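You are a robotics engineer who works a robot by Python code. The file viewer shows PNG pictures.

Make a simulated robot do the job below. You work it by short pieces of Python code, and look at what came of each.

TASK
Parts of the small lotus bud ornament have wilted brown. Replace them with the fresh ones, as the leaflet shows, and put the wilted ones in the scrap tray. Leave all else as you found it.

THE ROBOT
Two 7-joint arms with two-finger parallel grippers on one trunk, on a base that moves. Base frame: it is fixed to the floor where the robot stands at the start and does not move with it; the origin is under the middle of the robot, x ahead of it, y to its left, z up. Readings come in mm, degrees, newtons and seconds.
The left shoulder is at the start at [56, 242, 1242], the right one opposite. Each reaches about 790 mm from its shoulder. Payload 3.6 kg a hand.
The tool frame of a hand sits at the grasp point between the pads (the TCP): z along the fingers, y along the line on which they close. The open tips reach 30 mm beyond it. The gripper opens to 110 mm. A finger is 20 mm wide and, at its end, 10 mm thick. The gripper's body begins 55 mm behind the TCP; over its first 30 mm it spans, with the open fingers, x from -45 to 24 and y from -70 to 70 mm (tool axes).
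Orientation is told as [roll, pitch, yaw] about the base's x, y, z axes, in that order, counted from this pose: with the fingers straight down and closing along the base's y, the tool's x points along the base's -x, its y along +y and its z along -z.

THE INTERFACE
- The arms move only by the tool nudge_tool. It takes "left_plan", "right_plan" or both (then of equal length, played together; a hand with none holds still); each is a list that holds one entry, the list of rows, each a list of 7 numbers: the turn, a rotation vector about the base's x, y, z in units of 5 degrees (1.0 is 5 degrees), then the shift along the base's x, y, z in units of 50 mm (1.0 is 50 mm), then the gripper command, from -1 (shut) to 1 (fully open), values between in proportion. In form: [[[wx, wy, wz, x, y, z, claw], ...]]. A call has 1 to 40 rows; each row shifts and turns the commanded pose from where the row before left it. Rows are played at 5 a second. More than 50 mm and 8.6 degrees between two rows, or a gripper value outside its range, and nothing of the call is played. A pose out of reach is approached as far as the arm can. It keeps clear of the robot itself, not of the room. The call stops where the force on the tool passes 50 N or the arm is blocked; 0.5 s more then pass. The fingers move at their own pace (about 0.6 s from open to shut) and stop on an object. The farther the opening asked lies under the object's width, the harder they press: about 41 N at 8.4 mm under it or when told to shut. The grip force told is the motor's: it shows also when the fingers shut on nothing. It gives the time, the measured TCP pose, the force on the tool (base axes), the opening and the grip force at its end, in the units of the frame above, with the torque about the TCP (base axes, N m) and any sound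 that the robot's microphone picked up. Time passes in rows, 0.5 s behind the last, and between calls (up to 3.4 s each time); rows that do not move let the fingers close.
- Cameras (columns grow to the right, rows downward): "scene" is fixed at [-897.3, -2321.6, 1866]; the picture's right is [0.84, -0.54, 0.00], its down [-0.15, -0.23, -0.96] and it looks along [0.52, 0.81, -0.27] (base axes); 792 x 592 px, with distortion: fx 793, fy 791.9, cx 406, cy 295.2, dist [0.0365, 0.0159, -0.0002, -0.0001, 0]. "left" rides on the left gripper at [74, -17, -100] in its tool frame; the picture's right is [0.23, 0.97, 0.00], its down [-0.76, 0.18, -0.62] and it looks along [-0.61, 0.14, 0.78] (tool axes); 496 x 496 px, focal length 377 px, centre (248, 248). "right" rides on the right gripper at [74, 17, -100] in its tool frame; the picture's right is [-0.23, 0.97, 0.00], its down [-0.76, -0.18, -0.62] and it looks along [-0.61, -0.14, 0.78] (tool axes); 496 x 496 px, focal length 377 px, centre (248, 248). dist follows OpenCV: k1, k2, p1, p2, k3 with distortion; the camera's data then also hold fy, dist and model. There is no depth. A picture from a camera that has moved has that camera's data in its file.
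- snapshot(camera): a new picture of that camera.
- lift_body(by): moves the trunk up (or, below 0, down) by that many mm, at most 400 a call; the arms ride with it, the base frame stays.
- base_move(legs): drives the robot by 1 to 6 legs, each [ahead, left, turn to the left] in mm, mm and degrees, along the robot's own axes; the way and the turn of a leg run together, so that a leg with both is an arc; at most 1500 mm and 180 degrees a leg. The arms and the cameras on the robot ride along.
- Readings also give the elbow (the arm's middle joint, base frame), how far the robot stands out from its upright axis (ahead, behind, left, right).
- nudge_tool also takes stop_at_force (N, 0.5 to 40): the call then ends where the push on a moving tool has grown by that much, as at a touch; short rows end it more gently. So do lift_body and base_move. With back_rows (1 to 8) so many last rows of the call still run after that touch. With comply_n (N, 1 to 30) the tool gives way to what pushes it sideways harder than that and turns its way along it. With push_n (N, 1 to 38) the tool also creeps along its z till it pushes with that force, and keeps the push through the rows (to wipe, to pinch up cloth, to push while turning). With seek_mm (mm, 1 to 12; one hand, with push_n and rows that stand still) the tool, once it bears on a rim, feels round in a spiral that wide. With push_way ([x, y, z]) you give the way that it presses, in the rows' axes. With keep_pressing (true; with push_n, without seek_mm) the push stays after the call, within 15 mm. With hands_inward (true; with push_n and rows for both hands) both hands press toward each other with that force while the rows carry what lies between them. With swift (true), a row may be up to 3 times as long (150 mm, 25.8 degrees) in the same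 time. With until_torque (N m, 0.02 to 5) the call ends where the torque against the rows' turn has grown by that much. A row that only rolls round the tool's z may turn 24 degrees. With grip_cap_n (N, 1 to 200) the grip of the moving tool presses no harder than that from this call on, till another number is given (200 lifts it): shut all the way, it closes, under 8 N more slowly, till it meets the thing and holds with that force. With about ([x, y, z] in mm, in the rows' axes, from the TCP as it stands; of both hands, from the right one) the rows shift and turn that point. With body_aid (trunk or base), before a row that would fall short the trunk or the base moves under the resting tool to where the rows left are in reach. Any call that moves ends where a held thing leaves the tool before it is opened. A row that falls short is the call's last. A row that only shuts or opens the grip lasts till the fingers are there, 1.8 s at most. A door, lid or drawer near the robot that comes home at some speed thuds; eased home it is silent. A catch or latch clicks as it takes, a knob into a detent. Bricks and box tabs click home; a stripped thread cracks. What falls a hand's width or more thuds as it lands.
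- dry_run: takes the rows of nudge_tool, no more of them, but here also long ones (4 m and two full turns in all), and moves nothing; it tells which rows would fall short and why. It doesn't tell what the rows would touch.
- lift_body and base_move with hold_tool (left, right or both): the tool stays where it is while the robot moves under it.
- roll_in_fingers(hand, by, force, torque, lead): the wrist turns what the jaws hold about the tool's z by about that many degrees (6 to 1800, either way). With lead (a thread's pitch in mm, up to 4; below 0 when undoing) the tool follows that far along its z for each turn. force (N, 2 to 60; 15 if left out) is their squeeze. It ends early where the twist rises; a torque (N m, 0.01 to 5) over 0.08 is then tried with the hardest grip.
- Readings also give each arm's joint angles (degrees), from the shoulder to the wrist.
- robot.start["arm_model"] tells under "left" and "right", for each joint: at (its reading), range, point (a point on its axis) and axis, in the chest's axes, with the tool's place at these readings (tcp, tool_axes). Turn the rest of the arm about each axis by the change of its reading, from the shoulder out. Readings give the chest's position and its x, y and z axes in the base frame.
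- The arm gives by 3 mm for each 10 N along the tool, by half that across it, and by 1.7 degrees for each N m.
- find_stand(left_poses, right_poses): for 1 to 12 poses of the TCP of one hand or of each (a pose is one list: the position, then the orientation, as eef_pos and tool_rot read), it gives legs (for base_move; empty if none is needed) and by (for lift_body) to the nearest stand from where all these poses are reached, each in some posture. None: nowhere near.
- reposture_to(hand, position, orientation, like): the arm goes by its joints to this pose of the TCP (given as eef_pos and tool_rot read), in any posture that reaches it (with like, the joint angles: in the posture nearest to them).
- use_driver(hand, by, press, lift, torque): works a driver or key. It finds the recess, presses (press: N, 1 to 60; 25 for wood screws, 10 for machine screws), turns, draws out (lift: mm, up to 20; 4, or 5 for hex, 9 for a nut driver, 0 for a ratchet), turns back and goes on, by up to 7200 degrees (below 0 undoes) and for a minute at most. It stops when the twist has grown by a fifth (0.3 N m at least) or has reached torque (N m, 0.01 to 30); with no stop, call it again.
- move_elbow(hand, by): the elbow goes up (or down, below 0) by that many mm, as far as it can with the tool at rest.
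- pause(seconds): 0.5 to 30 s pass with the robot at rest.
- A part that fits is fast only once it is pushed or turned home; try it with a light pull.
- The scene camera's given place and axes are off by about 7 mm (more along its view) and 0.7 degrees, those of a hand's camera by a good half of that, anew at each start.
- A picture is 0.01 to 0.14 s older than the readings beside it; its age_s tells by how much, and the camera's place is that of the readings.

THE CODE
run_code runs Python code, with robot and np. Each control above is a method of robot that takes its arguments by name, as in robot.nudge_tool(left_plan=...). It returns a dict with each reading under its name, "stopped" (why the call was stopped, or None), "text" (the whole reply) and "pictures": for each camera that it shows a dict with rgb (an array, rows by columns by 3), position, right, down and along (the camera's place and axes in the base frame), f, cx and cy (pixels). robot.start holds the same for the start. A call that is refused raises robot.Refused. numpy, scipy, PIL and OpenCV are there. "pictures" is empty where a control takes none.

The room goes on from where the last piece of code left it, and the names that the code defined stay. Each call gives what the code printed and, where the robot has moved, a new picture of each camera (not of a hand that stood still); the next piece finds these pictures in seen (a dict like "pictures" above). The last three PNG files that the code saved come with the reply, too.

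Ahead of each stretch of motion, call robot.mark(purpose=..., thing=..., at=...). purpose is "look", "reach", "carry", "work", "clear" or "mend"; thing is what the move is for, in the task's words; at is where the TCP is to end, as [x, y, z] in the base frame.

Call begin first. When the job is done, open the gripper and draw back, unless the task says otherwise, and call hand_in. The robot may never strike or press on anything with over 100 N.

Request:
begin()

```text
The code runs in /workdir/runs/start0.
time: 0.0
left_eef_pos: [409.2, -45.2, 1258.3]
left_tool_rot: [0.1, 0.0, 0.0]
left_force: [-0.1, -0.2, -0.8]
left_wrist_torque: [-0.02, 0.02, 0.0]
left_opening: 110.1
left_grasp_force: 0.1
left_joint angles: [129.8, 2.7, -95.0, 79.5, -93.7, 114.2, -141.4]
left_elbow: [316.9, 230.1, 1412.3]
right_eef_pos: [311.0, -400.1, 1240.0]
right_tool_rot: [-0.1, -0.2, 0.0]
right_force: [0.3, 0.8, 0.0]
right_wrist_torque: [-0.01, 0.0, 0.0]
right_opening: 109.7
right_grasp_force: 0.0
right_joint angles: [19.7, 138.3, -7.3, 119.5, 163.9, -92.2, 42.0]
right_elbow: [29.9, -454.0, 1471.0]
trunk travel left (down, up): [-357.0, 406.0]
robot x, y, heading: [-0.4, -0.7, 0.0]
stands out: [468.0, 270.0, 301.0, 525.0]
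chest position: [38.0, -0.4, 1243.7]
chest axes: [[0.9948, 0.0, -0.1015], [0.0, 1.0, 0.0002], [0.1015, -0.0002, 0.9948]]
at 0 s; pictures: scene, right, left
```

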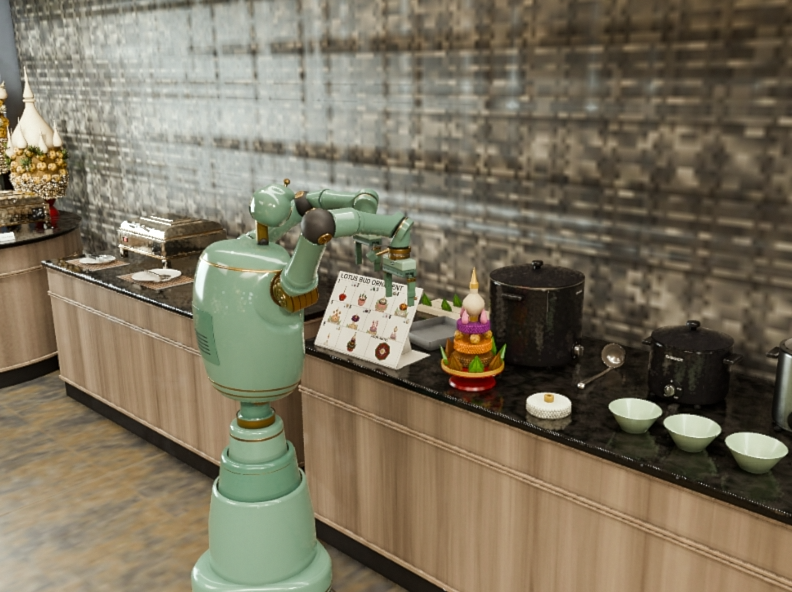

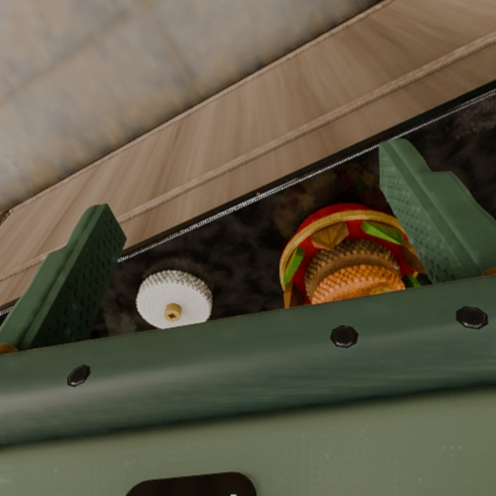

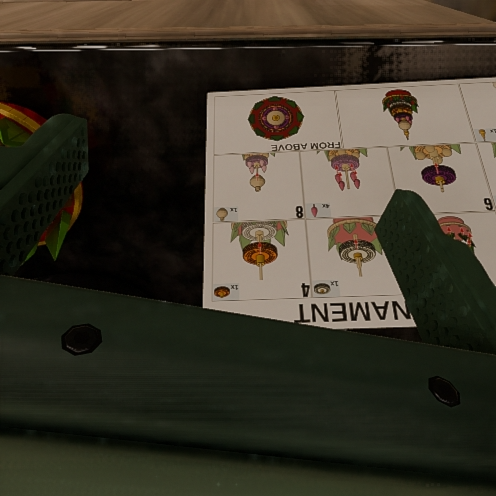

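```python
from PIL import Image
import cv2, os
print(robot.start.keys())
P=robot.start['pictures']
for k,v in P.items():
    print(k,{a:(b if a!='rgb' else b.shape) for a,b in v.items()})
def save(a,name,box=None,s=1,rot=0):
    im=Image.fromarray(a)
    if box: im=im.crop(box)
    im=im.resize((int(im.width*s),int(im.height*s)),Image.LANCZOS)
    if rot: im=im.rotate(rot,expand=True)
    im.save(name)
save(P['scene']['rgb'],'s1.png',(300,240,600,440),4)
save(P['left']['rgb'],'l1.png',(180,60,496,340),4,180)
save(P['right']['rgb'],'r1.png',(100,160,460,360),3,180)
print(robot.start['arm_model'])
print(os.getcwd())
```

```text
dict_keys(['stopped', 'text', 'time', 'left_eef_pos', 'left_tool_rot', 'left_force', 'left_wrist_torque', 'left_opening', 'left_grasp_force', 'left_joint angles', 'left_elbow', 'right_eef_pos', 'right_tool_rot', 'right_force', 'right_wrist_torque', 'right_opening', 'right_grasp_force', 'right_joint angles', 'right_elbow', 'trunk travel left (down, up)', 'robot x, y, heading', 'stands out', 'chest position', 'chest axes', 'pictures', 'arm_model'])
scene {'position': array([ -897.3, -2321.6,  1866. ]), 'right': array([ 0.8431, -0.5377,  0.    ]), 'down': array([-0.1471, -0.2307, -0.9618]), 'along': array([ 0.5172,  0.8109, -0.2736]), 'f': 793.0, 'cx': 406.0, 'cy': 295.2, 'fy': 791.9, 'dist': array([ 0.0365,  0.0159, -0.0002, -0.0001,  0.    ]), 'model': 'radial', 'age_s': 0.067, 'rgb': (592, 792, 3)}
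right {'position': array([ 236.6, -384.3, 1338.7]), 'right': array([ 2.281e-01,  9.736e-01, -1.000e-04]), 'down': array([ 0.7613, -0.1783,  0.6235]), 'along': array([ 0.607 , -0.1423, -0.7818]), 'f': 377.0, 'cx': 248.0, 'cy': 248.0, 'age_s': 0.049, 'rgb': (496, 496, 3)}
left {'position': array([ 336.1,  -62.3, 1356.2]), 'right': array([-2.270e-01,  9.739e-01,  6.000e-04]), 'down': array([0.7614, 0.177 , 0.6236]), 'along': array([ 0.6072,  0.142 , -0.7817]), 'f': 377.0, 'cx': 248.0, 'cy': 248.0, 'age_s': 0.028, 'rgb': (496, 496, 3)}
{'left': {'at': [129.81, 2.73, -94.99, 79.51, -93.74, 114.18, -141.44], 'range': [[-66.0, 170.0], [-23.0, 147.0], [-147.0, 147.0], [2.0, 144.0], [-164.0, 164.0], [-164.0, 164.0], [-172.0, 172.0]], 'point': [[19.5, 173.9, 0.2], [19.5, 241.9, 0.2], [91.3, 246.4, 60.1], [261.5, 227.8, 198.8], [304.2, 145.1, 224.8], [349.3, -44.8, 240.6], [354.9, -44.8, 185.9]], 'axis': [[0.0, -1.0, 0.0002], [-0.6406, 0.0002, 0.7679], [-0.767, -0.0478, -0.6399], [0.635, 0.0867, -0.7676], [-0.2302, 0.9698, -0.0809], [0.4862, 0.6772, 0.5523], [-0.1016, 0.0002, 0.9948]], 'slides': [False, False, False, False, False, False, False], 'tcp': [368.6, -44.8, 51.6], 'tool_axes': [[-0.9948, 0.0, -0.1016], [0.0, 1.0, -0.0002], [0.1016, -0.0002, -0.9948]]}, 'right': {'at': [19.7, 138.29, -7.32, 119.46, 163.86, -92.15, 41.99], 'range': [[-66.0, 170.0], [-23.0, 147.0], [-147.0, 147.0], [2.0, 144.0], [-164.0, 164.0], [-164.0, 164.0], [-172.0, 172.0]], 'point': [[19.5, -173.4, 0.3], [19.5, -241.5, 0.3], [-4.1, -303.7, 66.1], [-31.1, -451.8, 227.0], [65.0, -447.5, 237.1], [253.3, -399.7, 212.8], [259.0, -399.7, 158.1]], 'axis': [[0.0, -1.0, 0.0002], [-0.9413, 0.0, -0.3375], [-0.2519, -0.6653, 0.7028], [-0.1027, 0.7405, 0.6641], [0.9617, 0.2444, -0.1237], [0.6276, -0.6444, -0.4368],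 [0.1032, -0.0014, -0.9947]], 'slides': [False, False, False, False, False, False, False], 'tcp': [272.9, -399.9, 23.9], 'tool_axes': [[-0.9947, 0.0002, -0.1032], [0.0003, 1.0, -0.0014], [0.1032, -0.0014, -0.9947]]}}
/workdir/runs/start0
at 0 s; pictures: s1.png, l1.png, r1.png
```

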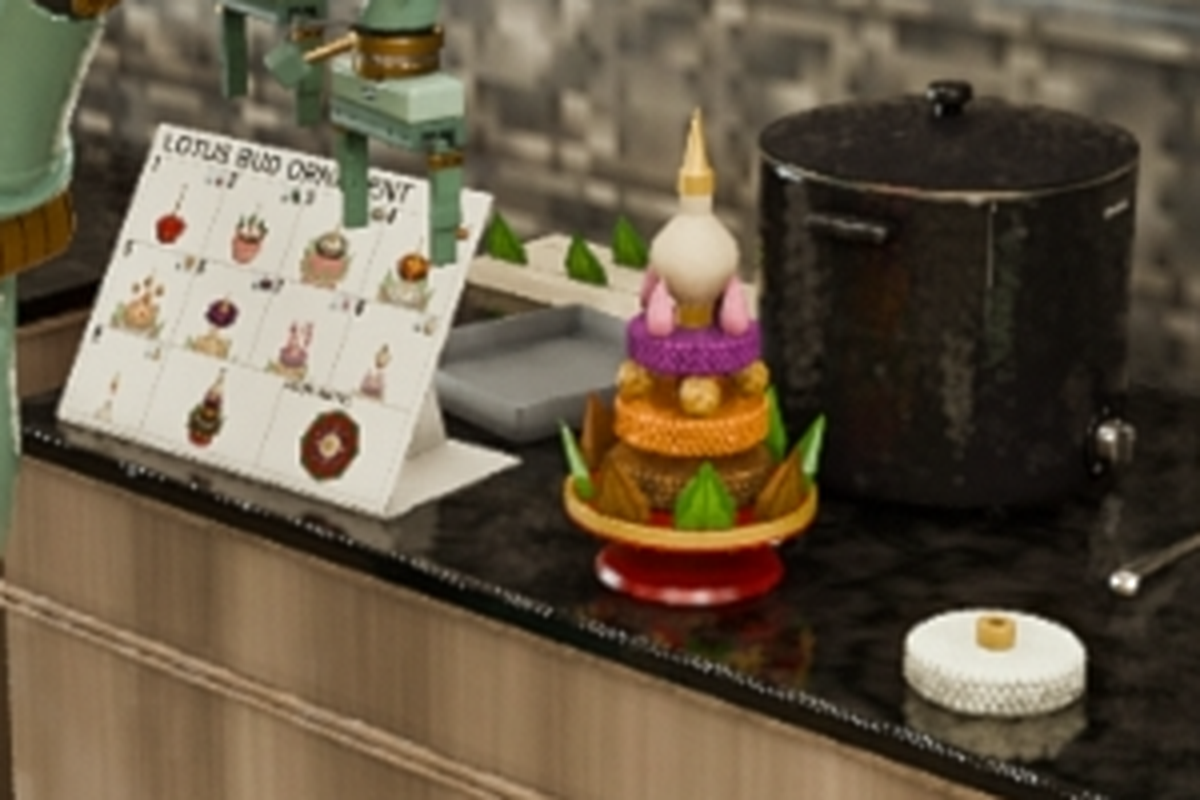

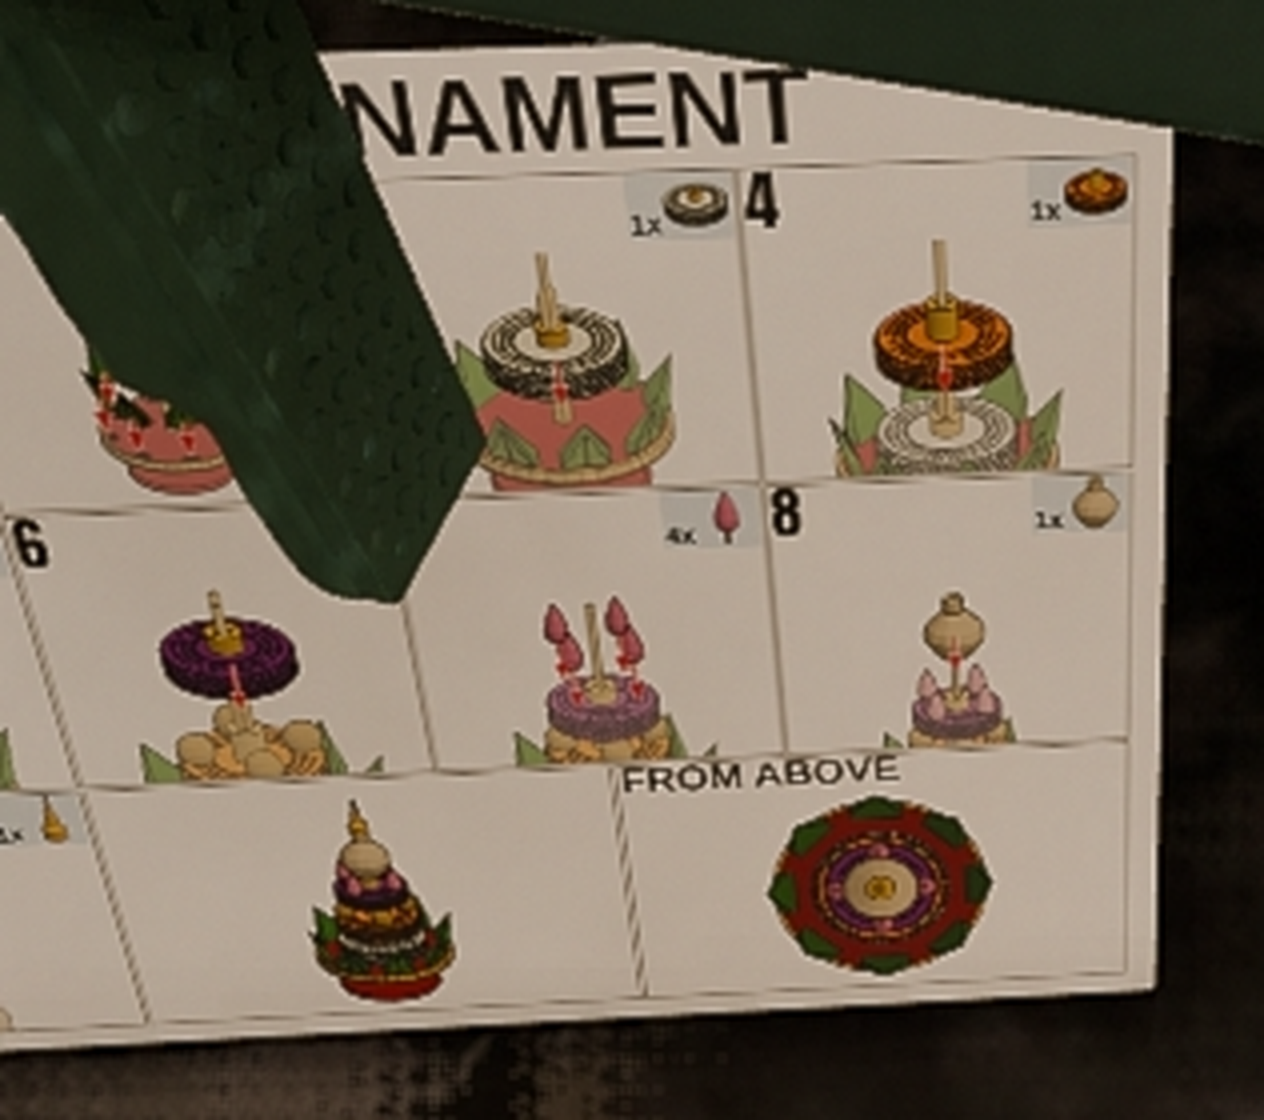

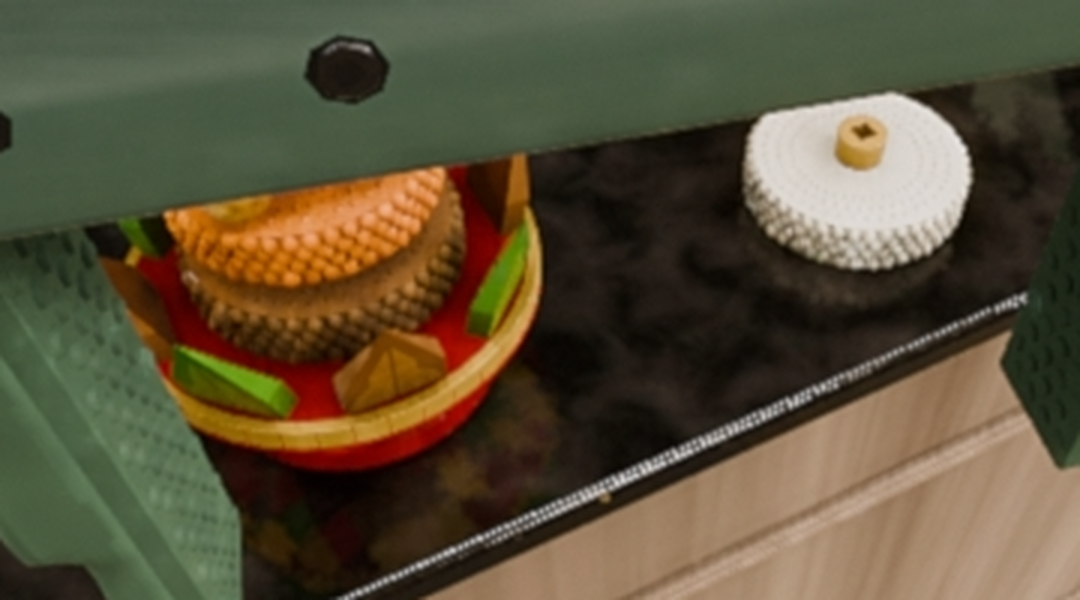

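```python
from scipy.spatial.transform import Rotation as Rot
np.set_printoptions(precision=1,suppress=True,linewidth=150)
def ray(c,u,v):
    if 'dist' in c and c.get('dist') is not None:
        K=np.array([[c['f'],0,c['cx']],[0,c.get('fy',c['f']),c['cy']],[0,0,1.]])
        x,y=cv2.undistortPoints(np.array([[[u,v]]],float),K,np.array(c['dist'],float))[0,0]
    else:
        x=(u-c['cx'])/c['f']; y=(v-c['cy'])/c['f']
    d=np.array(c['along'])+x*np.array(c['right'])+y*np.array(c['down'])
    return np.array(c['position'],float),d/np.linalg.norm(d)
def proj(c,p):
    p=np.atleast_2d(np.array(p,float))-np.array(c['position'])
    z=p@np.array(c['along']); x=p@np.array(c['right'])/z; y=p@np.array(c['down'])/z
    if 'dist' in c and c.get('dist') is not None:
        k1,k2,p1,p2,k3=c['dist']; r2=x*x+y*y; s=1+k1*r2+k2*r2*r2
        x,y=x*s+2*p1*x*y+p2*(r2+2*x*x), y*s+p1*(r2+2*y*y)+2*p2*x*y
    return np.stack([c['cx']+c['f']*x,c['cy']+c.get('fy',c['f'])*y],1).squeeze()
def onz(c,u,v,z):
    o,d=ray(c,u,v); return o+d*(z-o[2])/d[2]
def tri(obs):
    A=np.zeros((3,3));b=np.zeros(3);R=[]
    for c,u,v in obs:
        o,d=ray(c,u,v);M=np.eye(3)-np.outer(d,d);A+=M;b+=M@o;R.append((o,M))
    p=np.linalg.solve(A,b)
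    return p,[round(float(np.linalg.norm(M@(p-o))),1) for o,M in R]
def snap(cam,n=1):
    L=[]
    for i in range(n):
        r=robot.snapshot(camera=cam)
        c=r['pictures'][cam]; L.append(c['rgb'].astype(float))
    c=dict(c); c['rgb']=np.mean(L,0).round().astype(np.uint8); return c
S0=snap('scene',6); R0=snap('right',4); L0=snap('left',4)
def grid(c,name,box,s=6,step=10,rot=False,gain=1.0,marks=None):
    from PIL import ImageDraw
    a=c['rgb'] if isinstance(c,dict) else c
    if gain!=1: a=(255*(a/255.)**(1/gain)).astype(np.uint8)
    im=Image.fromarray(a).crop(box); im=im.resize((int(im.width*s),int(im.height*s)),Image.BICUBIC)
    W,H=im.size
    if rot: im=im.rotate(180)
    d=ImageDraw.Draw(im)
    def X(u):
        x=(u+0.5-box[0])*s; return W-x if rot else x
    def Y(v):
        y=(v+0.5-box[1])*s; return H-y if rot else y
    for u in range(-(-box[0]//step)*step,box[2],step):
        d.line([(X(u),0),(X(u),8)],fill=(0,255,255)); d.text((X(u)-8,9),str(u),fill=(0,255,255))
        for v in range(-(-box[1]//step)*step,box[3],step):
            d.point((X(u),Y(v)),fill=(0,255,255)); d.point((X(u)+1,Y(v)),fill=(0,255,255));d.point((X(u),Y(v)+1),fill=(0,255,255))
    for v in range(-(-box[1]//step)*step,box[3],step):
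        d.line([(0,Y(v)),(8,Y(v))],fill=(0,255,255)); d.text((10,Y(v)-5),str(v),fill=(0,255,255))
    if marks is not None:
        for m in np.atleast_2d(marks):
            d.ellipse([X(m[0])-1.5,Y(m[1])-1.5,X(m[0])+1.5,Y(m[1])+1.5],fill=(0,80,255))
    im.save(name)
grid(S0,'s1.png',(400,255,530,405),8)
grid(S0,'s2.png',(480,340,640,440),7)
grid(R0,'r1.png',(120,190,440,340),4,rot=True)
```

```text
at 0 s; pictures: s1.png, s2.png, r1.png
```

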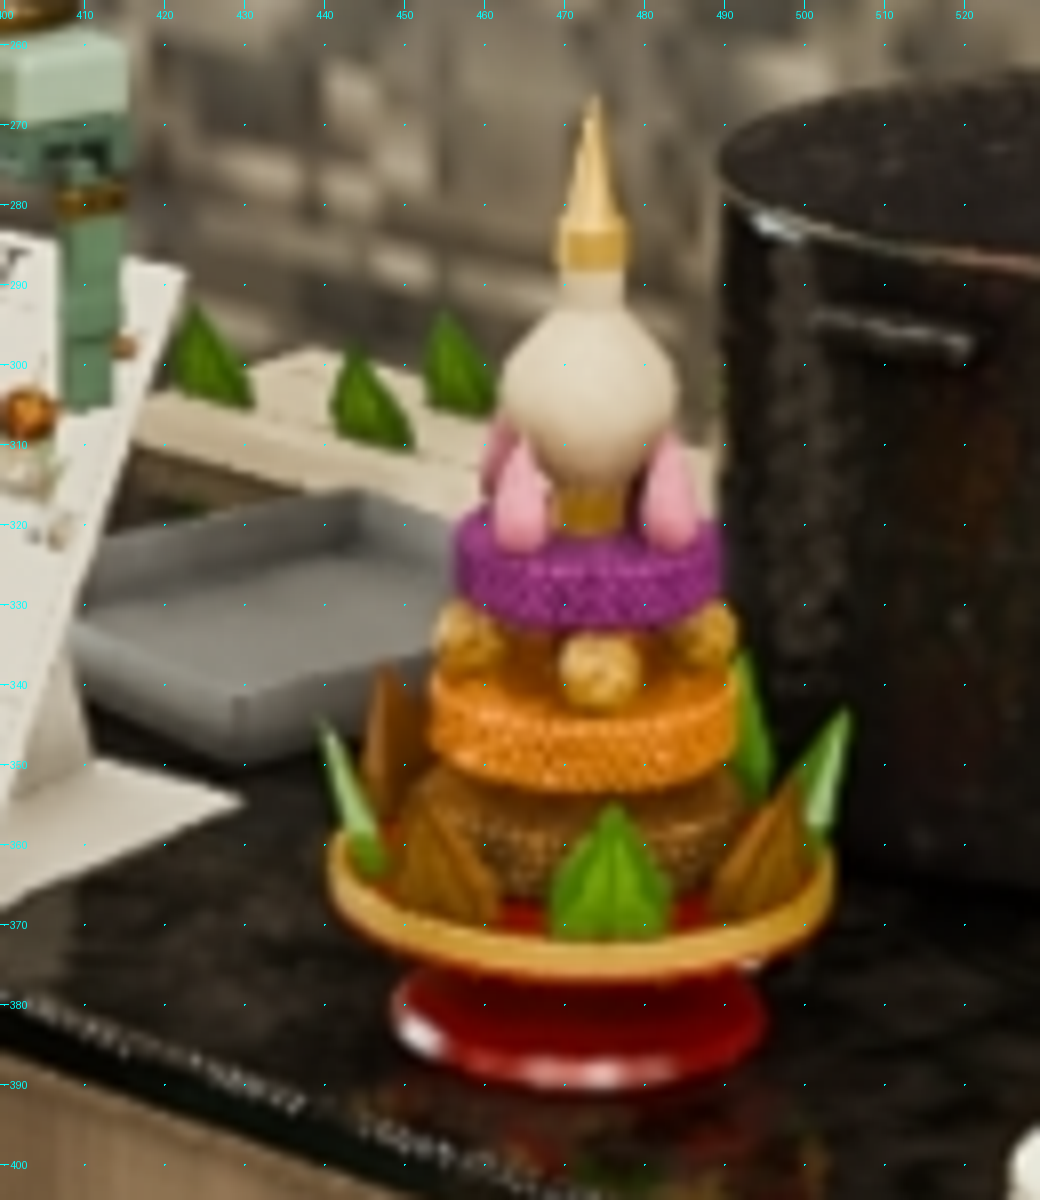

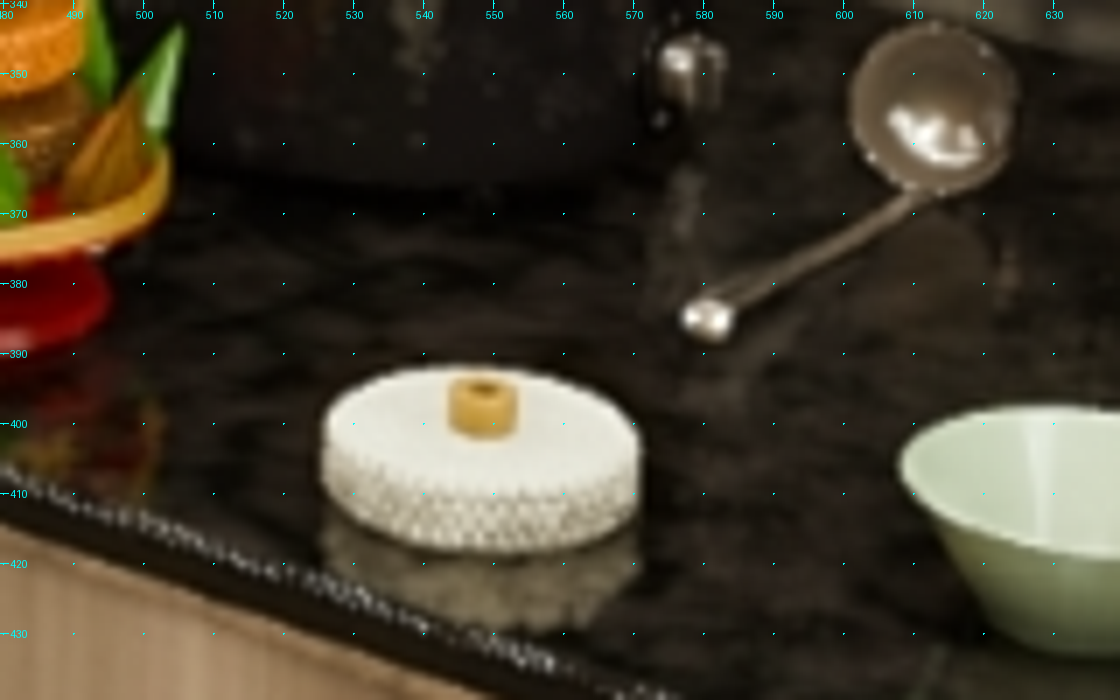

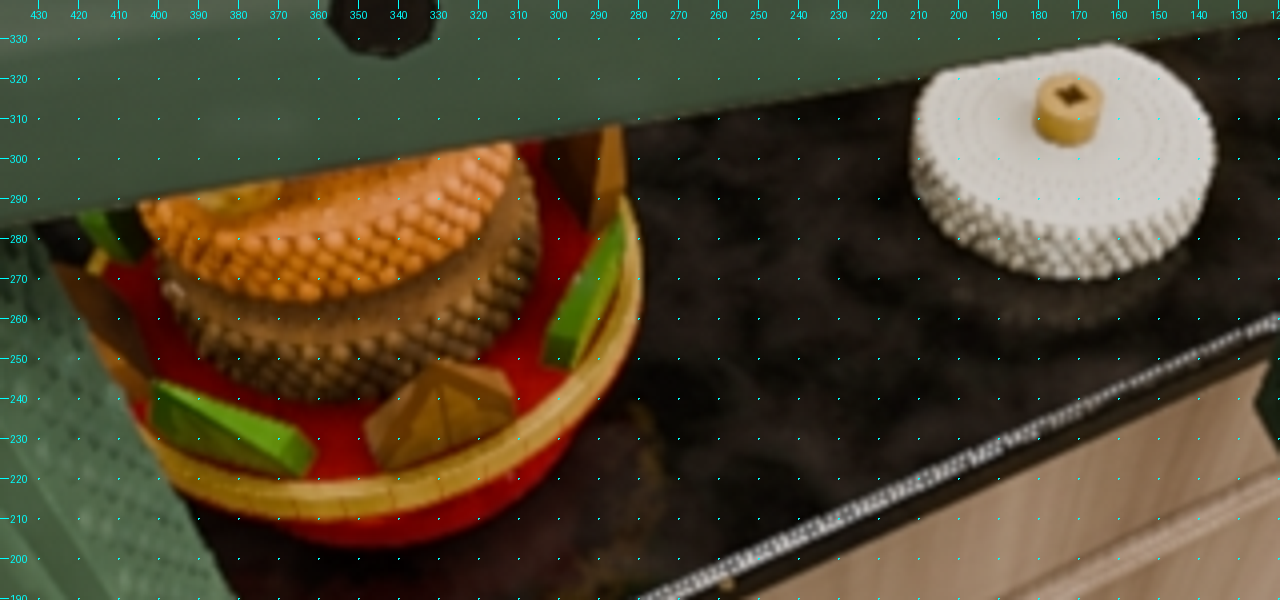

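```python
p,e=tri([(S0,548.5,395),(R0,172,316)]);print('white hub top',p,e)
print('green leaf tip',tri([(S0,476,355),(R0,284,285)]))
print('green leaf tip2',tri([(S0,440,344.5),(R0,402,244)]))
print('brown leaf tip',tri([(S0,452,353),(R0,331,249.5)]))
print('brown leaf tip2',tri([(S0,501,349),(R0,286,310)]))
for z in (840,860,880,900):
    print(z,'edge',onz(S0,410,381,z),onz(S0,540,429,z),onz(R0,260,194,z),onz(R0,130,257,z),'foot',onz(S0,472,380,z))
grid(S0,'s1.png',(300,255,500,385),6)
grid(L0,'l1.png',(0,80,120,290),5,rot=True,gain=1.6)
grid(S0,'s2.png',(480,240,792,480),4,step=20,gain=1.4)
```

```text
white hub top [ 703.8 -632.1  892.5] [1.2, 1.2]
green leaf tip (array([ 584.4, -417.3,  982.4]), [0.0, 0.0])
green leaf tip2 (array([ 549.1, -267.4,  981. ]), [1.2, 1.2])
brown leaf tip (array([ 539.1, -351. ,  978.9]), [1.9, 1.9])
brown leaf tip2 (array([ 664.3, -428.2,  976.8]), [17.3, 17.3])
840 edge [ 475.7 -194.5  840. ] [ 596.7 -717.5  840. ] [ 525.8 -433.4  840. ] [ 596.7 -677.8  840. ] foot [ 660.2 -301.2  840. ]
860 edge [ 448.9 -235.9  860. ] [ 567.6 -748.8  860. ] [ 514.2 -431.4  860. ] [ 582.3 -666.   860. ] foot [ 629.8 -340.5  860. ]
880 edge [ 422.1 -277.4  880. ] [ 538.5 -780.1  880. ] [ 502.6 -429.5  880. ] [ 567.8 -654.2  880. ] foot [ 599.5 -379.9  880. ]
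900 edge [ 395.4 -318.9  900. ] [ 509.3 -811.3  900. ] [ 491.  -427.5  900. ] [ 553.4 -642.5  900. ] foot [ 569.1 -419.3  900. ]
at 0 s; pictures: s1.png, l1.png, s2.png
```

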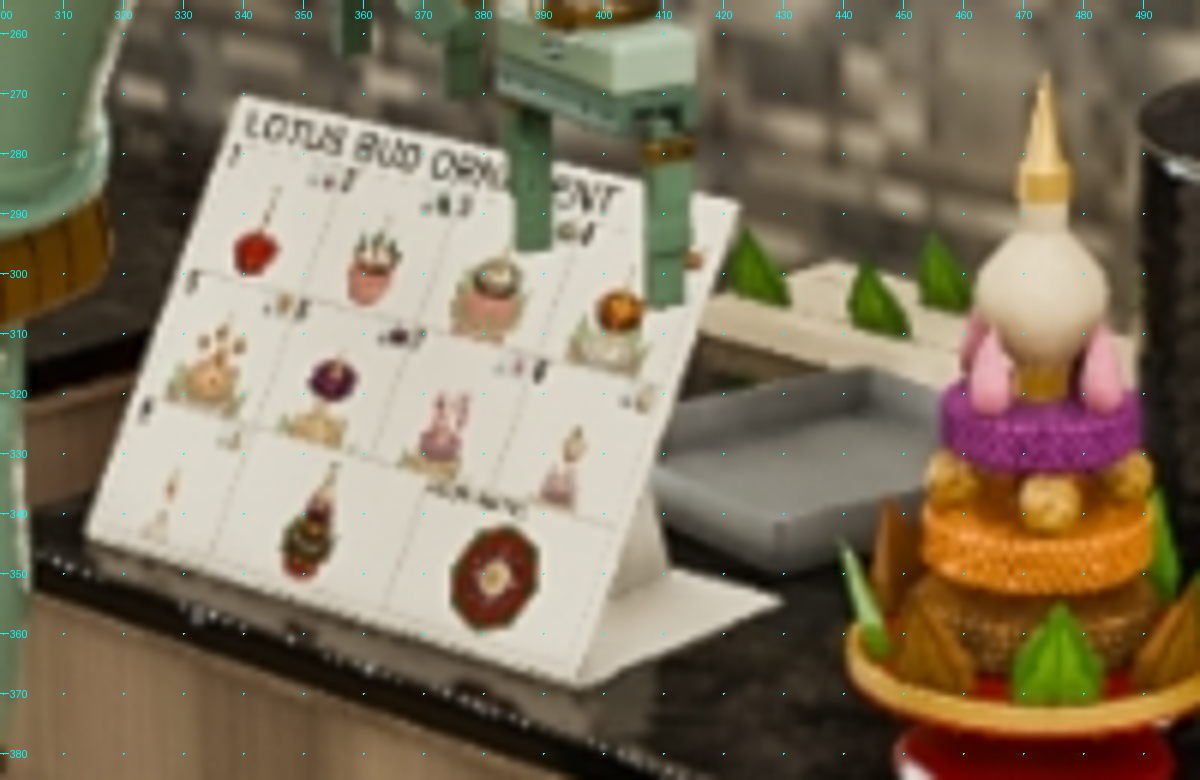

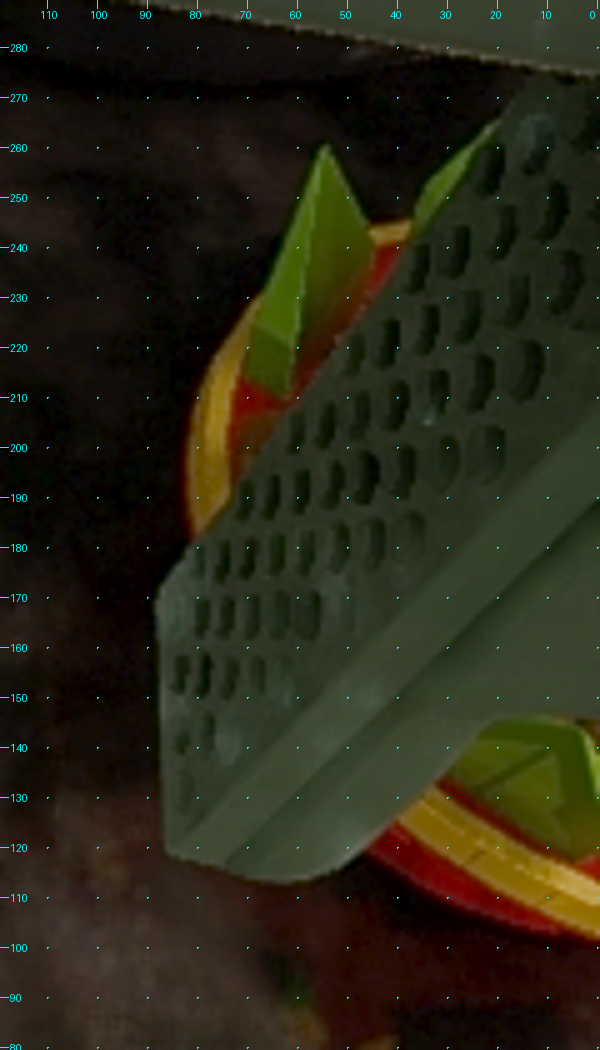

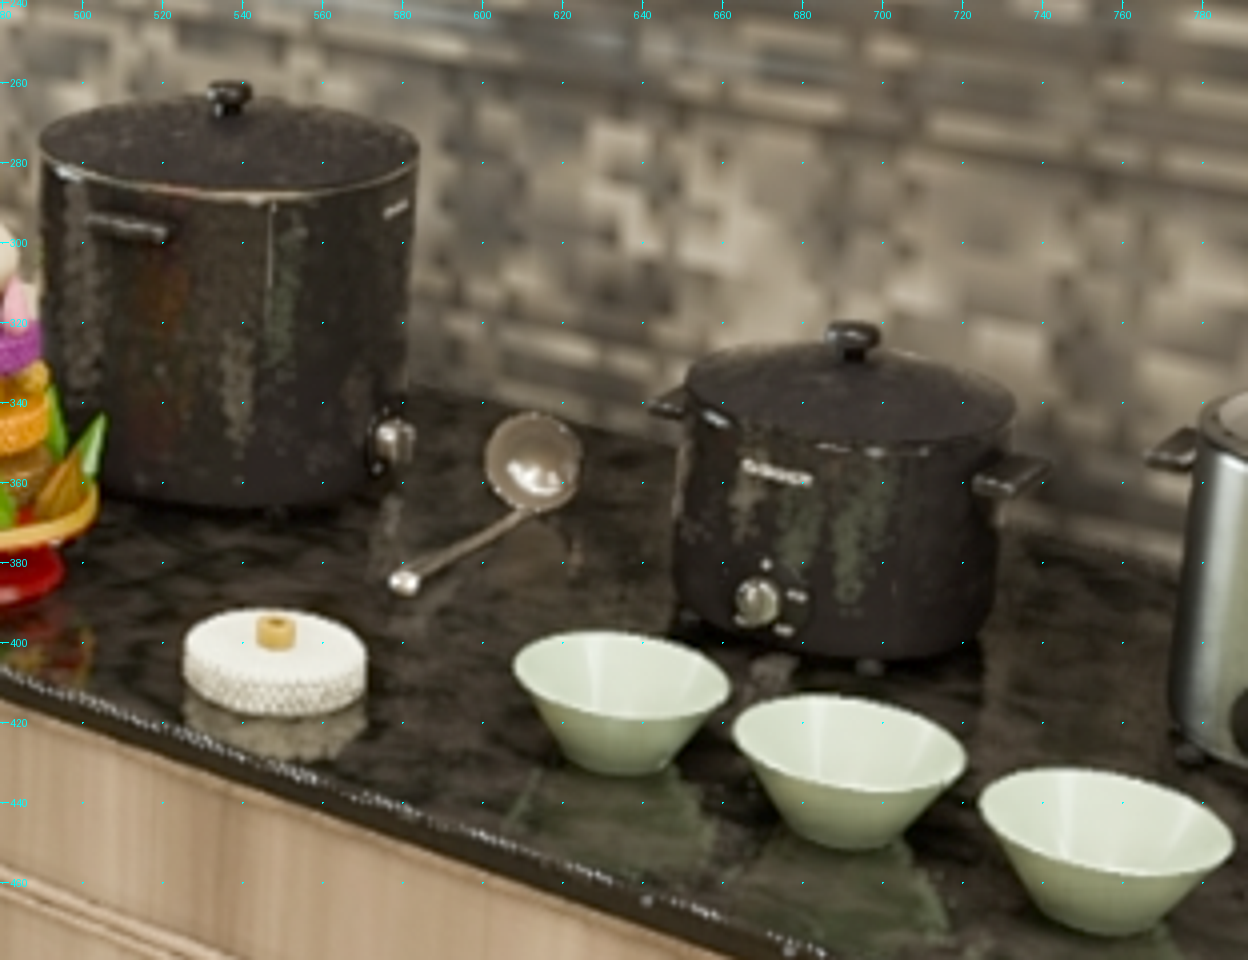

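```python
for nm,u,v,z in [('tray near corner bottom',429,350,850),('tray near top',429,342,875),('tray far top',444,315.5,875),('tray left',408,332,875),('leaf1',426,305,880),('leaf2',446,310,880),('leaf3',457,306,880),('block far corner',438,298,880),('block front bottom',416,310,850),('block fb2',456,320,850),
 ('leaflet BL',314,344,850),('leaflet BR',396,369,850),('leaflet foot back',430,354.5,850),('pot front',537,367,860),('ladle end',580,385,858),('ladle bowl',613,357,880),('bowl1',635,428,850),('foot',472,381,855)]:
    print(nm,onz(S0,u,v,z))
print('leaflet TR',tri([(S0,422.5,288.5),(L0,203,306)]))
print('leaflet BR',tri([(S0,396,369),(L0,208,93)]))
C=np.array([640,-320.])
for nm,v in [('tip',266),('finial cyl top',283),('finial bottom',288),('neck bottom',293),('bud widest',303),('bud bottom',315),('purple hub bottom',320),('purple top side',321),('purple bottom side',328),('orange top',340),('orange bottom',347),('brown top',354),('rim',362)]:
    o,d=ray(S0,473,v); t=((C-o[:2])@d[:2])/(d[:2]@d[:2]); print(nm,o+t*d)
```

```text
tray near corner bottom [690.2   6.3 850. ]
tray near top [701.1  22.7 875. ]
tray far top [942.9 267.5 875. ]
tray left [698.3 165.5 875. ]
leaf1 [956.  422.2 880. ]
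leaf2 [986.2 314.3 880. ]
leaf3 [1060.9  337.3  880. ]
block far corner [1062.9  484.7  880. ]
block front bottom [932.4 465.3 850. ]
block fb2 [995.2 253.5 850. ]
leaflet BL [355.4 300.6 850. ]
leaflet BR [481.4 -94.4 850. ]
leaflet foot back [665.8 -36.4 850. ]
pot front [ 896.  -365.7  860. ]
ladle end [ 908.6 -563.4  858. ]
ladle bowl [1154.8 -474.1  880. ]
bowl1 [ 822.6 -876.4  850. ]
foot [ 632.  -337.9  855. ]
leaflet TR (array([ 619.5,  -44.2, 1107.2]), [7.3, 7.3])
leaflet BR (array([492.4, -78.7, 842.9]), [1.1, 1.1])
tip [ 639.  -319.2 1249.9]
finial cyl top [ 640.1 -320.  1192.5]
finial bottom [ 640.4 -320.3 1175.4]
neck bottom [ 640.7 -320.5 1158.3]
bud widest [ 641.3 -321.  1124. ]
bud bottom [ 642.1 -321.6 1082.4]
purple hub bottom [ 642.4 -321.8 1065. ]
purple top side [ 642.4 -321.9 1061.5]
purple bottom side [ 642.9 -322.2 1037. ]
orange top [ 643.7 -322.8  994.7]
orange bottom [ 644.1 -323.2  969.9]
brown top [ 644.6 -323.5  944.9]
rim [ 645.1 -323.9  916.2]
at 0 s; pictures: none, as the robot has not moved
```

```python
RREF=np.diag([-1.,1,-1])
def rpy2R(r): return Rot.from_euler('xyz',r,degrees=True).as_matrix()@RREF
def R2rpy(R): return Rot.from_matrix(R@RREF.T).as_euler('xyz',degrees=True)
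def Rtilt(psi,th):
    psi,th=np.radians([psi,th])
    z=np.array([np.cos(th)*np.cos(psi),np.cos(th)*np.sin(psi),-np.sin(th)])
    x=np.array([np.sin(th)*np.cos(psi),np.sin(th)*np.sin(psi),np.cos(th)])
    return np.stack([x,np.cross(z,x),z],1)
def pose(p,R): return [float(a) for a in p]+[float(a) for a in R2rpy(R)]
def fs(l=None,r=None):
    kw={}
    if l: kw['left_poses']=l
    if r: kw['right_poses']=r
    try:
        x=robot.find_stand(**kw); print(x['text'] if isinstance(x,dict) else x)
    except Exception as e: print('ERR',e)
fs(l=[pose([1000,340,930],rpy2R([0,0,106]))])
fs(l=[pose([1000,340,930],rpy2R([0,0,-74]))])
fs(l=[pose([1000,340,930],rpy2R([0,0,-74])),pose([540,-350,965],rpy2R([0,0,-74]))])
fs(l=[pose([1000,340,930],rpy2R([0,0,-74])),pose([540,-350,965],rpy2R([0,0,-74])),pose([670,-420,965],rpy2R([0,0,16]))])
fs(l=[pose([930,280,950],rpy2R([0,0,-74])),pose([540,-350,965],rpy2R([0,0,-74])),pose([670,-420,965],rpy2R([0,0,16]))])
fs(r=[pose([625,-325,z],Rtilt(16,45)) for z in (975,1260)]+[pose([690,-635,900],Rtilt(16,45))])
```

```text
legs: None
by: None
legs: None
by: None
legs: None
by: None
legs: None
by: None
legs: None
by: None
legs: [[150.0, -150.0, 0.0]]
by: -100.0
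at 0 s; pictures: scene
```

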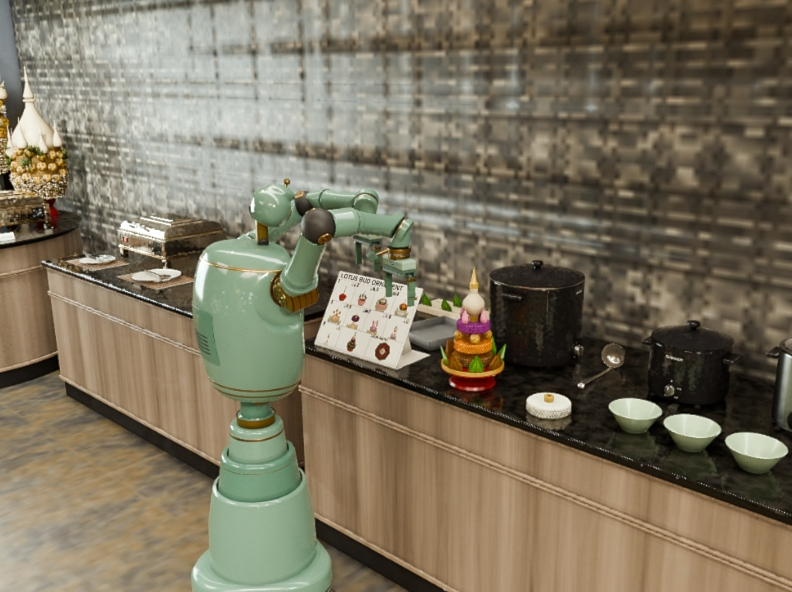

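```python
grid(S0,'s1.png',(20,170,440,592),2.5,step=20,gain=1.3)
grid(L0,'l1.png',(0,0,496,340),2.4,step=20,rot=True,gain=1.8)
for x,y in [(1000,340),(950,300),(900,250),(850,200),(800,150)]:
    for th in (90,60,45,30):
        print(x,y,th,end=' ');
        r=robot.find_stand(left_poses=[pose([x,y,930],Rtilt(16,th))]); print(r['text'].replace('\n',' '))
```

```text
1000 340 90 legs: None by: None
1000 340 60 legs: [[150.0, 0.0, 0.0], [0.0, 0.0, -30.0]] by: -200.0
1000 340 45 legs: [[150.0, 0.0, 0.0], [0.0, 0.0, -30.0]] by: -200.0
1000 340 30 legs: [[150.0, 0.0, 0.0], [0.0, 0.0, -30.0]] by: -200.0
950 300 90 legs: None by: None
950 300 60 legs: [[150.0, 0.0, 0.0], [0.0, 0.0, -30.0]] by: -200.0
950 300 45 legs: [[150.0, 0.0, 0.0], [0.0, 0.0, -15.0]] by: -200.0
950 300 30 legs: [[150.0, 0.0, 0.0], [0.0, 0.0, -15.0]] by: -200.0
900 250 90 legs: [[150.0, 0.0, 0.0], [0.0, 0.0, -30.0]] by: -200.0
900 250 60 legs: [[150.0, 0.0, 0.0], [0.0, 0.0, -15.0]] by: -200.0
900 250 45 legs: [[150.0, 0.0, 0.0], [0.0, 0.0, -15.0]] by: -100.0
900 250 30 legs: [[150.0, 0.0, 0.0]] by: -200.0
850 200 90 legs: [[150.0, 0.0, 0.0], [0.0, 0.0, -30.0]] by: -200.0
850 200 60 legs: [[150.0, -75.0, 0.0]] by: -200.0
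850 200 45 legs: [[150.0, 0.0, 0.0]] by: -200.0
850 200 30 legs: [[150.0, 0.0, 0.0]] by: -100.0
800 150 90 legs: [[150.0, 0.0, 0.0], [0.0, 0.0, -15.0]] by: -200.0
800 150 60 legs: [[150.0, -75.0, 0.0]] by: -100.0
800 150 45 legs: [[150.0, 0.0, 0.0]] by: -100.0
800 150 30 legs: [[75.0, 0.0, 0.0]] by: -200.0
at 0 s; pictures: scene, s1.png, l1.png
```

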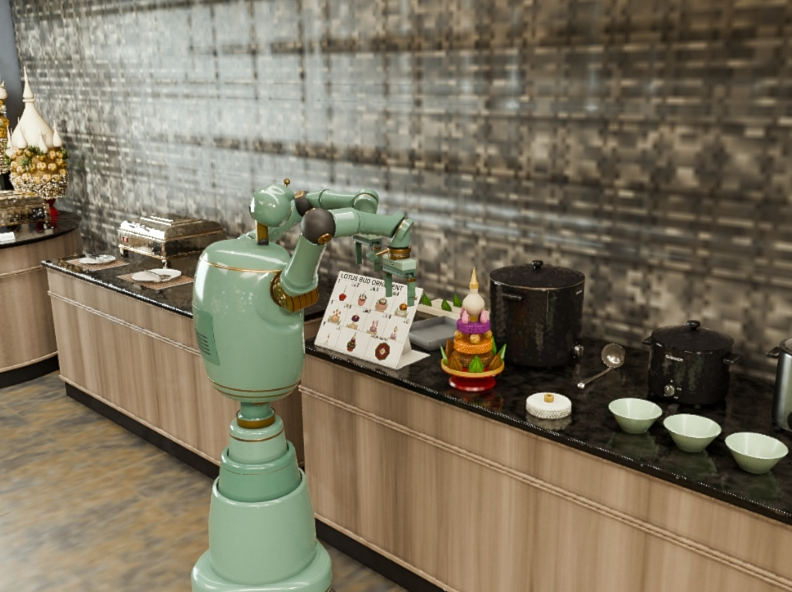

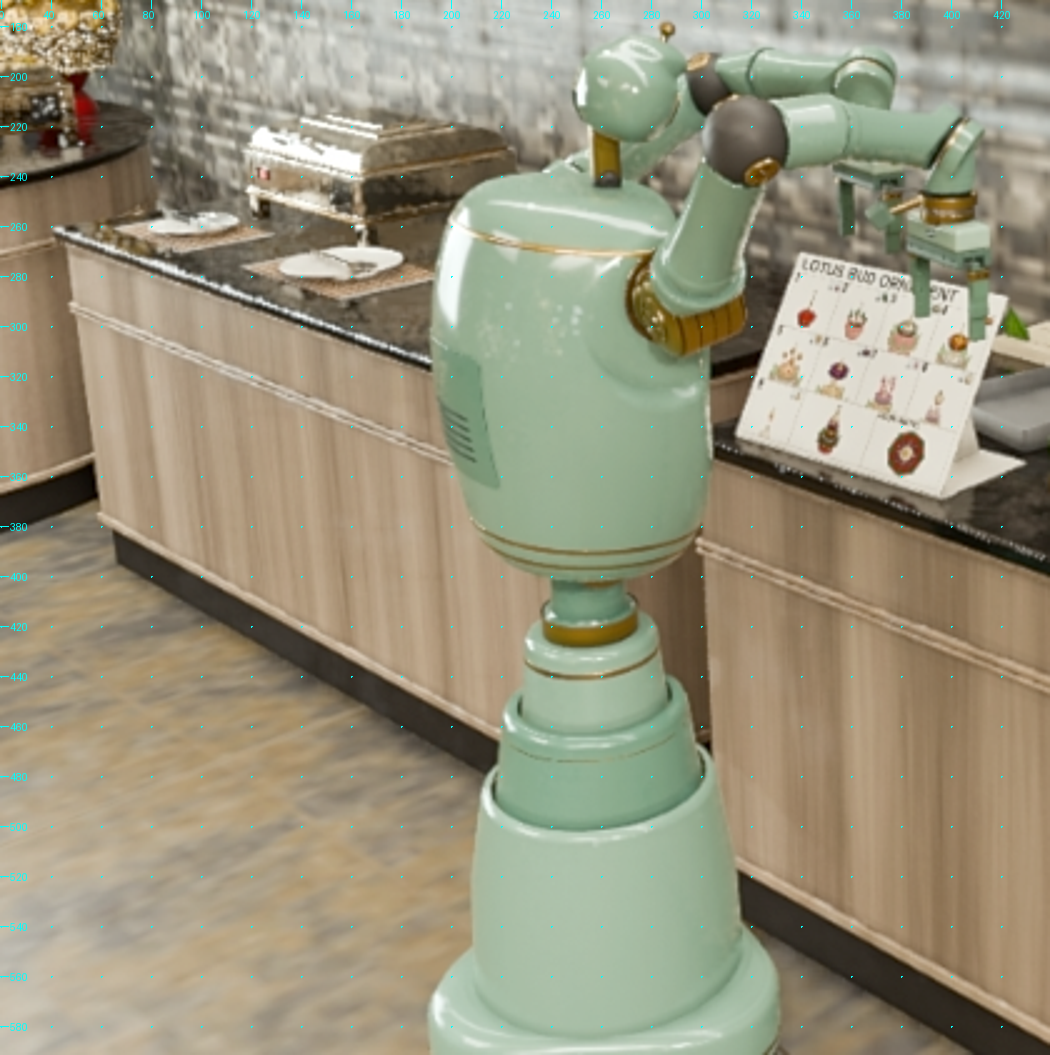

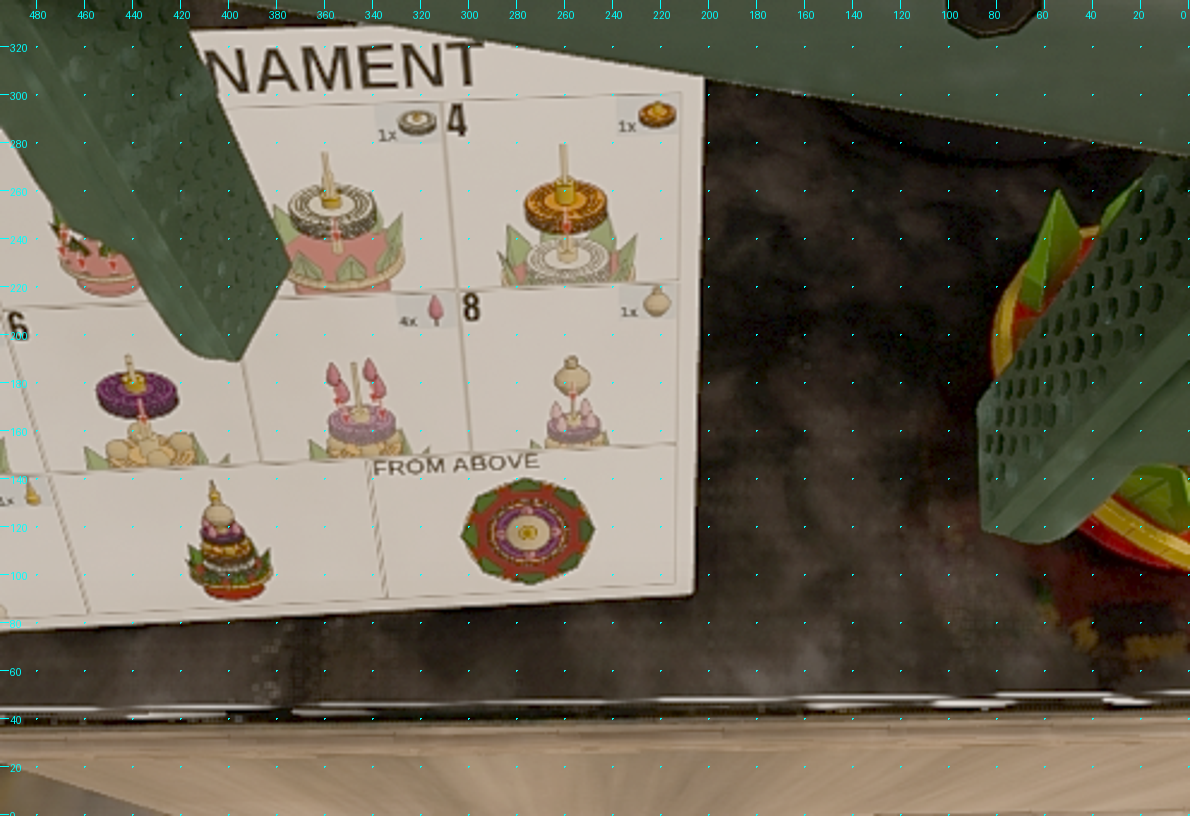

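```python
from scipy.optimize import least_squares
AM=robot.start['arm_model']
ST=dict(robot.start)
def upd(r):
    for k,v in r.items():
        if k not in('pictures',): ST[k]=v
    return r
def chest(s=None):
    s=s or ST
    return np.array(s['chest position'],float),np.array(s['chest axes'],float).T
def fk(h,q,ch=None,pts=False):
    m=AM[h];cp,cR=ch or chest()
    R=np.eye(3);t=np.zeros(3);P=[]
    for i in range(7):
        a=np.array(m['axis'][i]);a=a/np.linalg.norm(a);p=np.array(m['point'][i])
        P.append(cp+cR@(R@p+t))
        Ri=Rot.from_rotvec(a*np.radians(q[i]-m['at'][i])).as_matrix()
        t=R@(p-Ri@p)+t;R=R@Ri
    p=cp+cR@(R@np.array(m['tcp'])+t);Rr=cR@R@np.array(m['tool_axes']).T
    return (p,Rr,np.array(P)) if pts else (p,Rr)
def ik(h,p,R,q0,ch=None,margin=4,w=0.02):
    m=AM[h];lo=np.array(m['range'])[:,0]+margin;hi=np.array(m['range'])[:,1]-margin
    q0=np.clip(q0,lo+.01,hi-.01)
    def f(q):
        a,b=fk(h,q,ch)
        return np.r_[a-p,Rot.from_matrix(b@R.T).as_rotvec()*300,w*(q-q0)]
    s=least_squares(f,q0,bounds=(lo,hi),max_nfev=60)
    return s.x,np.linalg.norm(s.fun[:6])
def cur(h): return np.array(ST[h+'_eef_pos'],float),rpy2R(ST[h+'_tool_rot'])
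GR={'left':1.0,'right':1.0}
def g_of(mm): return float(np.clip(mm/55.-1,-1,1))
def rows_for(h,wps,start=None,g0=None,step=45,ang=8.0):
    # wps: list of (p,R,g[,step]) ; None keeps
    p,R=start or cur(h); g=GR[h] if g0 is None else g0; rows=[]
    for w in wps:
        p1=p if w[0] is None else np.array(w[0],float); R1=R if w[1] is None else w[1]; g1=g if w[2] is None else w[2]
        st=w[3] if len(w)>3 else step
        rv=np.degrees(Rot.from_matrix(R1@R.T).as_rotvec())
        n=max(1,int(np.ceil(max(np.linalg.norm(p1-p)/st,np.linalg.norm(rv)/ang)-1e-6)))
        for i in range(n):
            rows.append([*(rv/n/5),*((p1-p)/n/50),g+(g1-g)*(i+1)/n])
        p,R,g=p1,R1,g1
    return [[float(x) for x in r] for r in rows]
def brief(r,hs=('left','right')):
    print('t',r.get('time'),'stopped',r.get('stopped'))
    for h in hs:
        print(h,r[h+'_eef_pos'],r[h+'_tool_rot'],'F',r[h+'_force'],'T',r[h+'_wrist_torque'],'open',r[h+'_opening'],'grip',r[h+'_grasp_force'],'q',np.round(r[h+'_joint angles']),'elb',r[h+'_elbow'])
    known=('time','left_','right_','trunk travel','robot x','stands out','chest')
    for l in r['text'].split('\n'):
        if not l.startswith(known): print('  >',l)
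def plans(L=None,Rr=None):
    kw={}
    if L is not None and Rr is not None:
        n=max(len(L),len(Rr))
        L=L+[[0.]*6+[L[-1][6]]]*(n-len(L));Rr=Rr+[[0.]*6+[Rr[-1][6]]]*(n-len(Rr))
    if L is not None: kw['left_plan']=[L]
    if Rr is not None: kw['right_plan']=[Rr]
    return kw
def dry(h,wps,**k):
    rows=rows_for(h,wps,**k); r=robot.dry_run(**{h+'_plan':[rows]}); print(len(rows),'rows:',r['text'])
PIC={}
def play(L=None,Rr=None,**kw):
    r=upd(robot.nudge_tool(**plans(L,Rr),**kw))
    if L is not None: GR['left']=L[-1][6]
    if Rr is not None: GR['right']=Rr[-1][6]
    brief(r,[h for h,x in(('left',L),('right',Rr)) if x is not None]); return r
def go(h,wps,step=45,ang=8.0,**kw):
    rows=rows_for(h,wps,step=step,ang=ang)
    return play(rows,None,**kw) if h=='left' else play(None,rows,**kw)
for h in('left','right'):
    p,R,Pj=fk(h,ST[h+'_joint angles'],pts=True);print(p,R2rpy(R));print(Pj)
dry('left',[([620,150,1290],rpy2R([0,-18,16]),None)])
```

```text
[ 409.7  -45.3 1257.4] [0.  0.1 0. ]
[[  57.4  173.5 1242. ]
 [  57.4  241.5 1242. ]
 [ 134.9  245.9 1294.3]
 [ 318.3  227.2 1414.9]
 [ 363.4  144.5 1436.4]
 [ 409.9  -45.4 1447.4]
 [ 409.8  -45.4 1392.4]]
[ 311.7 -400.1 1239.6] [-0.1 -0.   0. ]
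[[  57.4 -173.8 1242. ]
 [  57.4 -241.9 1242. ]
 [  40.6 -304.1 1309.8]
 [  30.1 -452.2 1472.6]
 [ 126.7 -447.8 1472.9]
 [ 311.5 -399.9 1429.6]
 [ 311.6 -399.9 1374.6]]
7 rows: every row is in reach
at 0 s; pictures: scene
```

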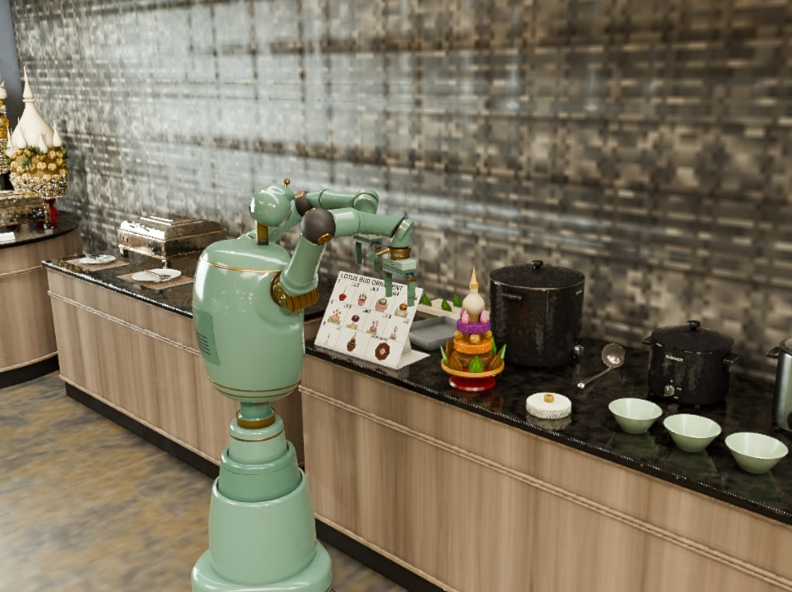

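```python
robot.mark(purpose='look',thing='fresh parts and scrap tray',at=[650,170,1260])
r=go('left',[([650,170,1260],rpy2R([0,-12,12]),None)])
L1=snap('left',4)
grid(L1,'l1.png',(0,0,496,340),2.6,step=20,rot=True,gain=1.5)
```

```text
t 2.3 stopped None
left [613.3, 137.2, 1261.3] [0.1, -10.4, 10.5] F [-0.2, 0.4, -0.5] T [0.0, -0.01, 0.02] open 110.1 grip 0.1 q [ 130.    8. -122.   47.  -89.  107. -172.] elb [322.5, 259.2, 1402.2]
  > left hand out of reach, approached as far as the arm can: row 7 (row 7: joint 7 at its end (1 is at the shoulder); short by 10.0 mm and 0.0 degrees)
  > left joints allow a turn about the tool's z of: [0.0, -340.0]
at 2 s; pictures: scene, left, l1.png
```

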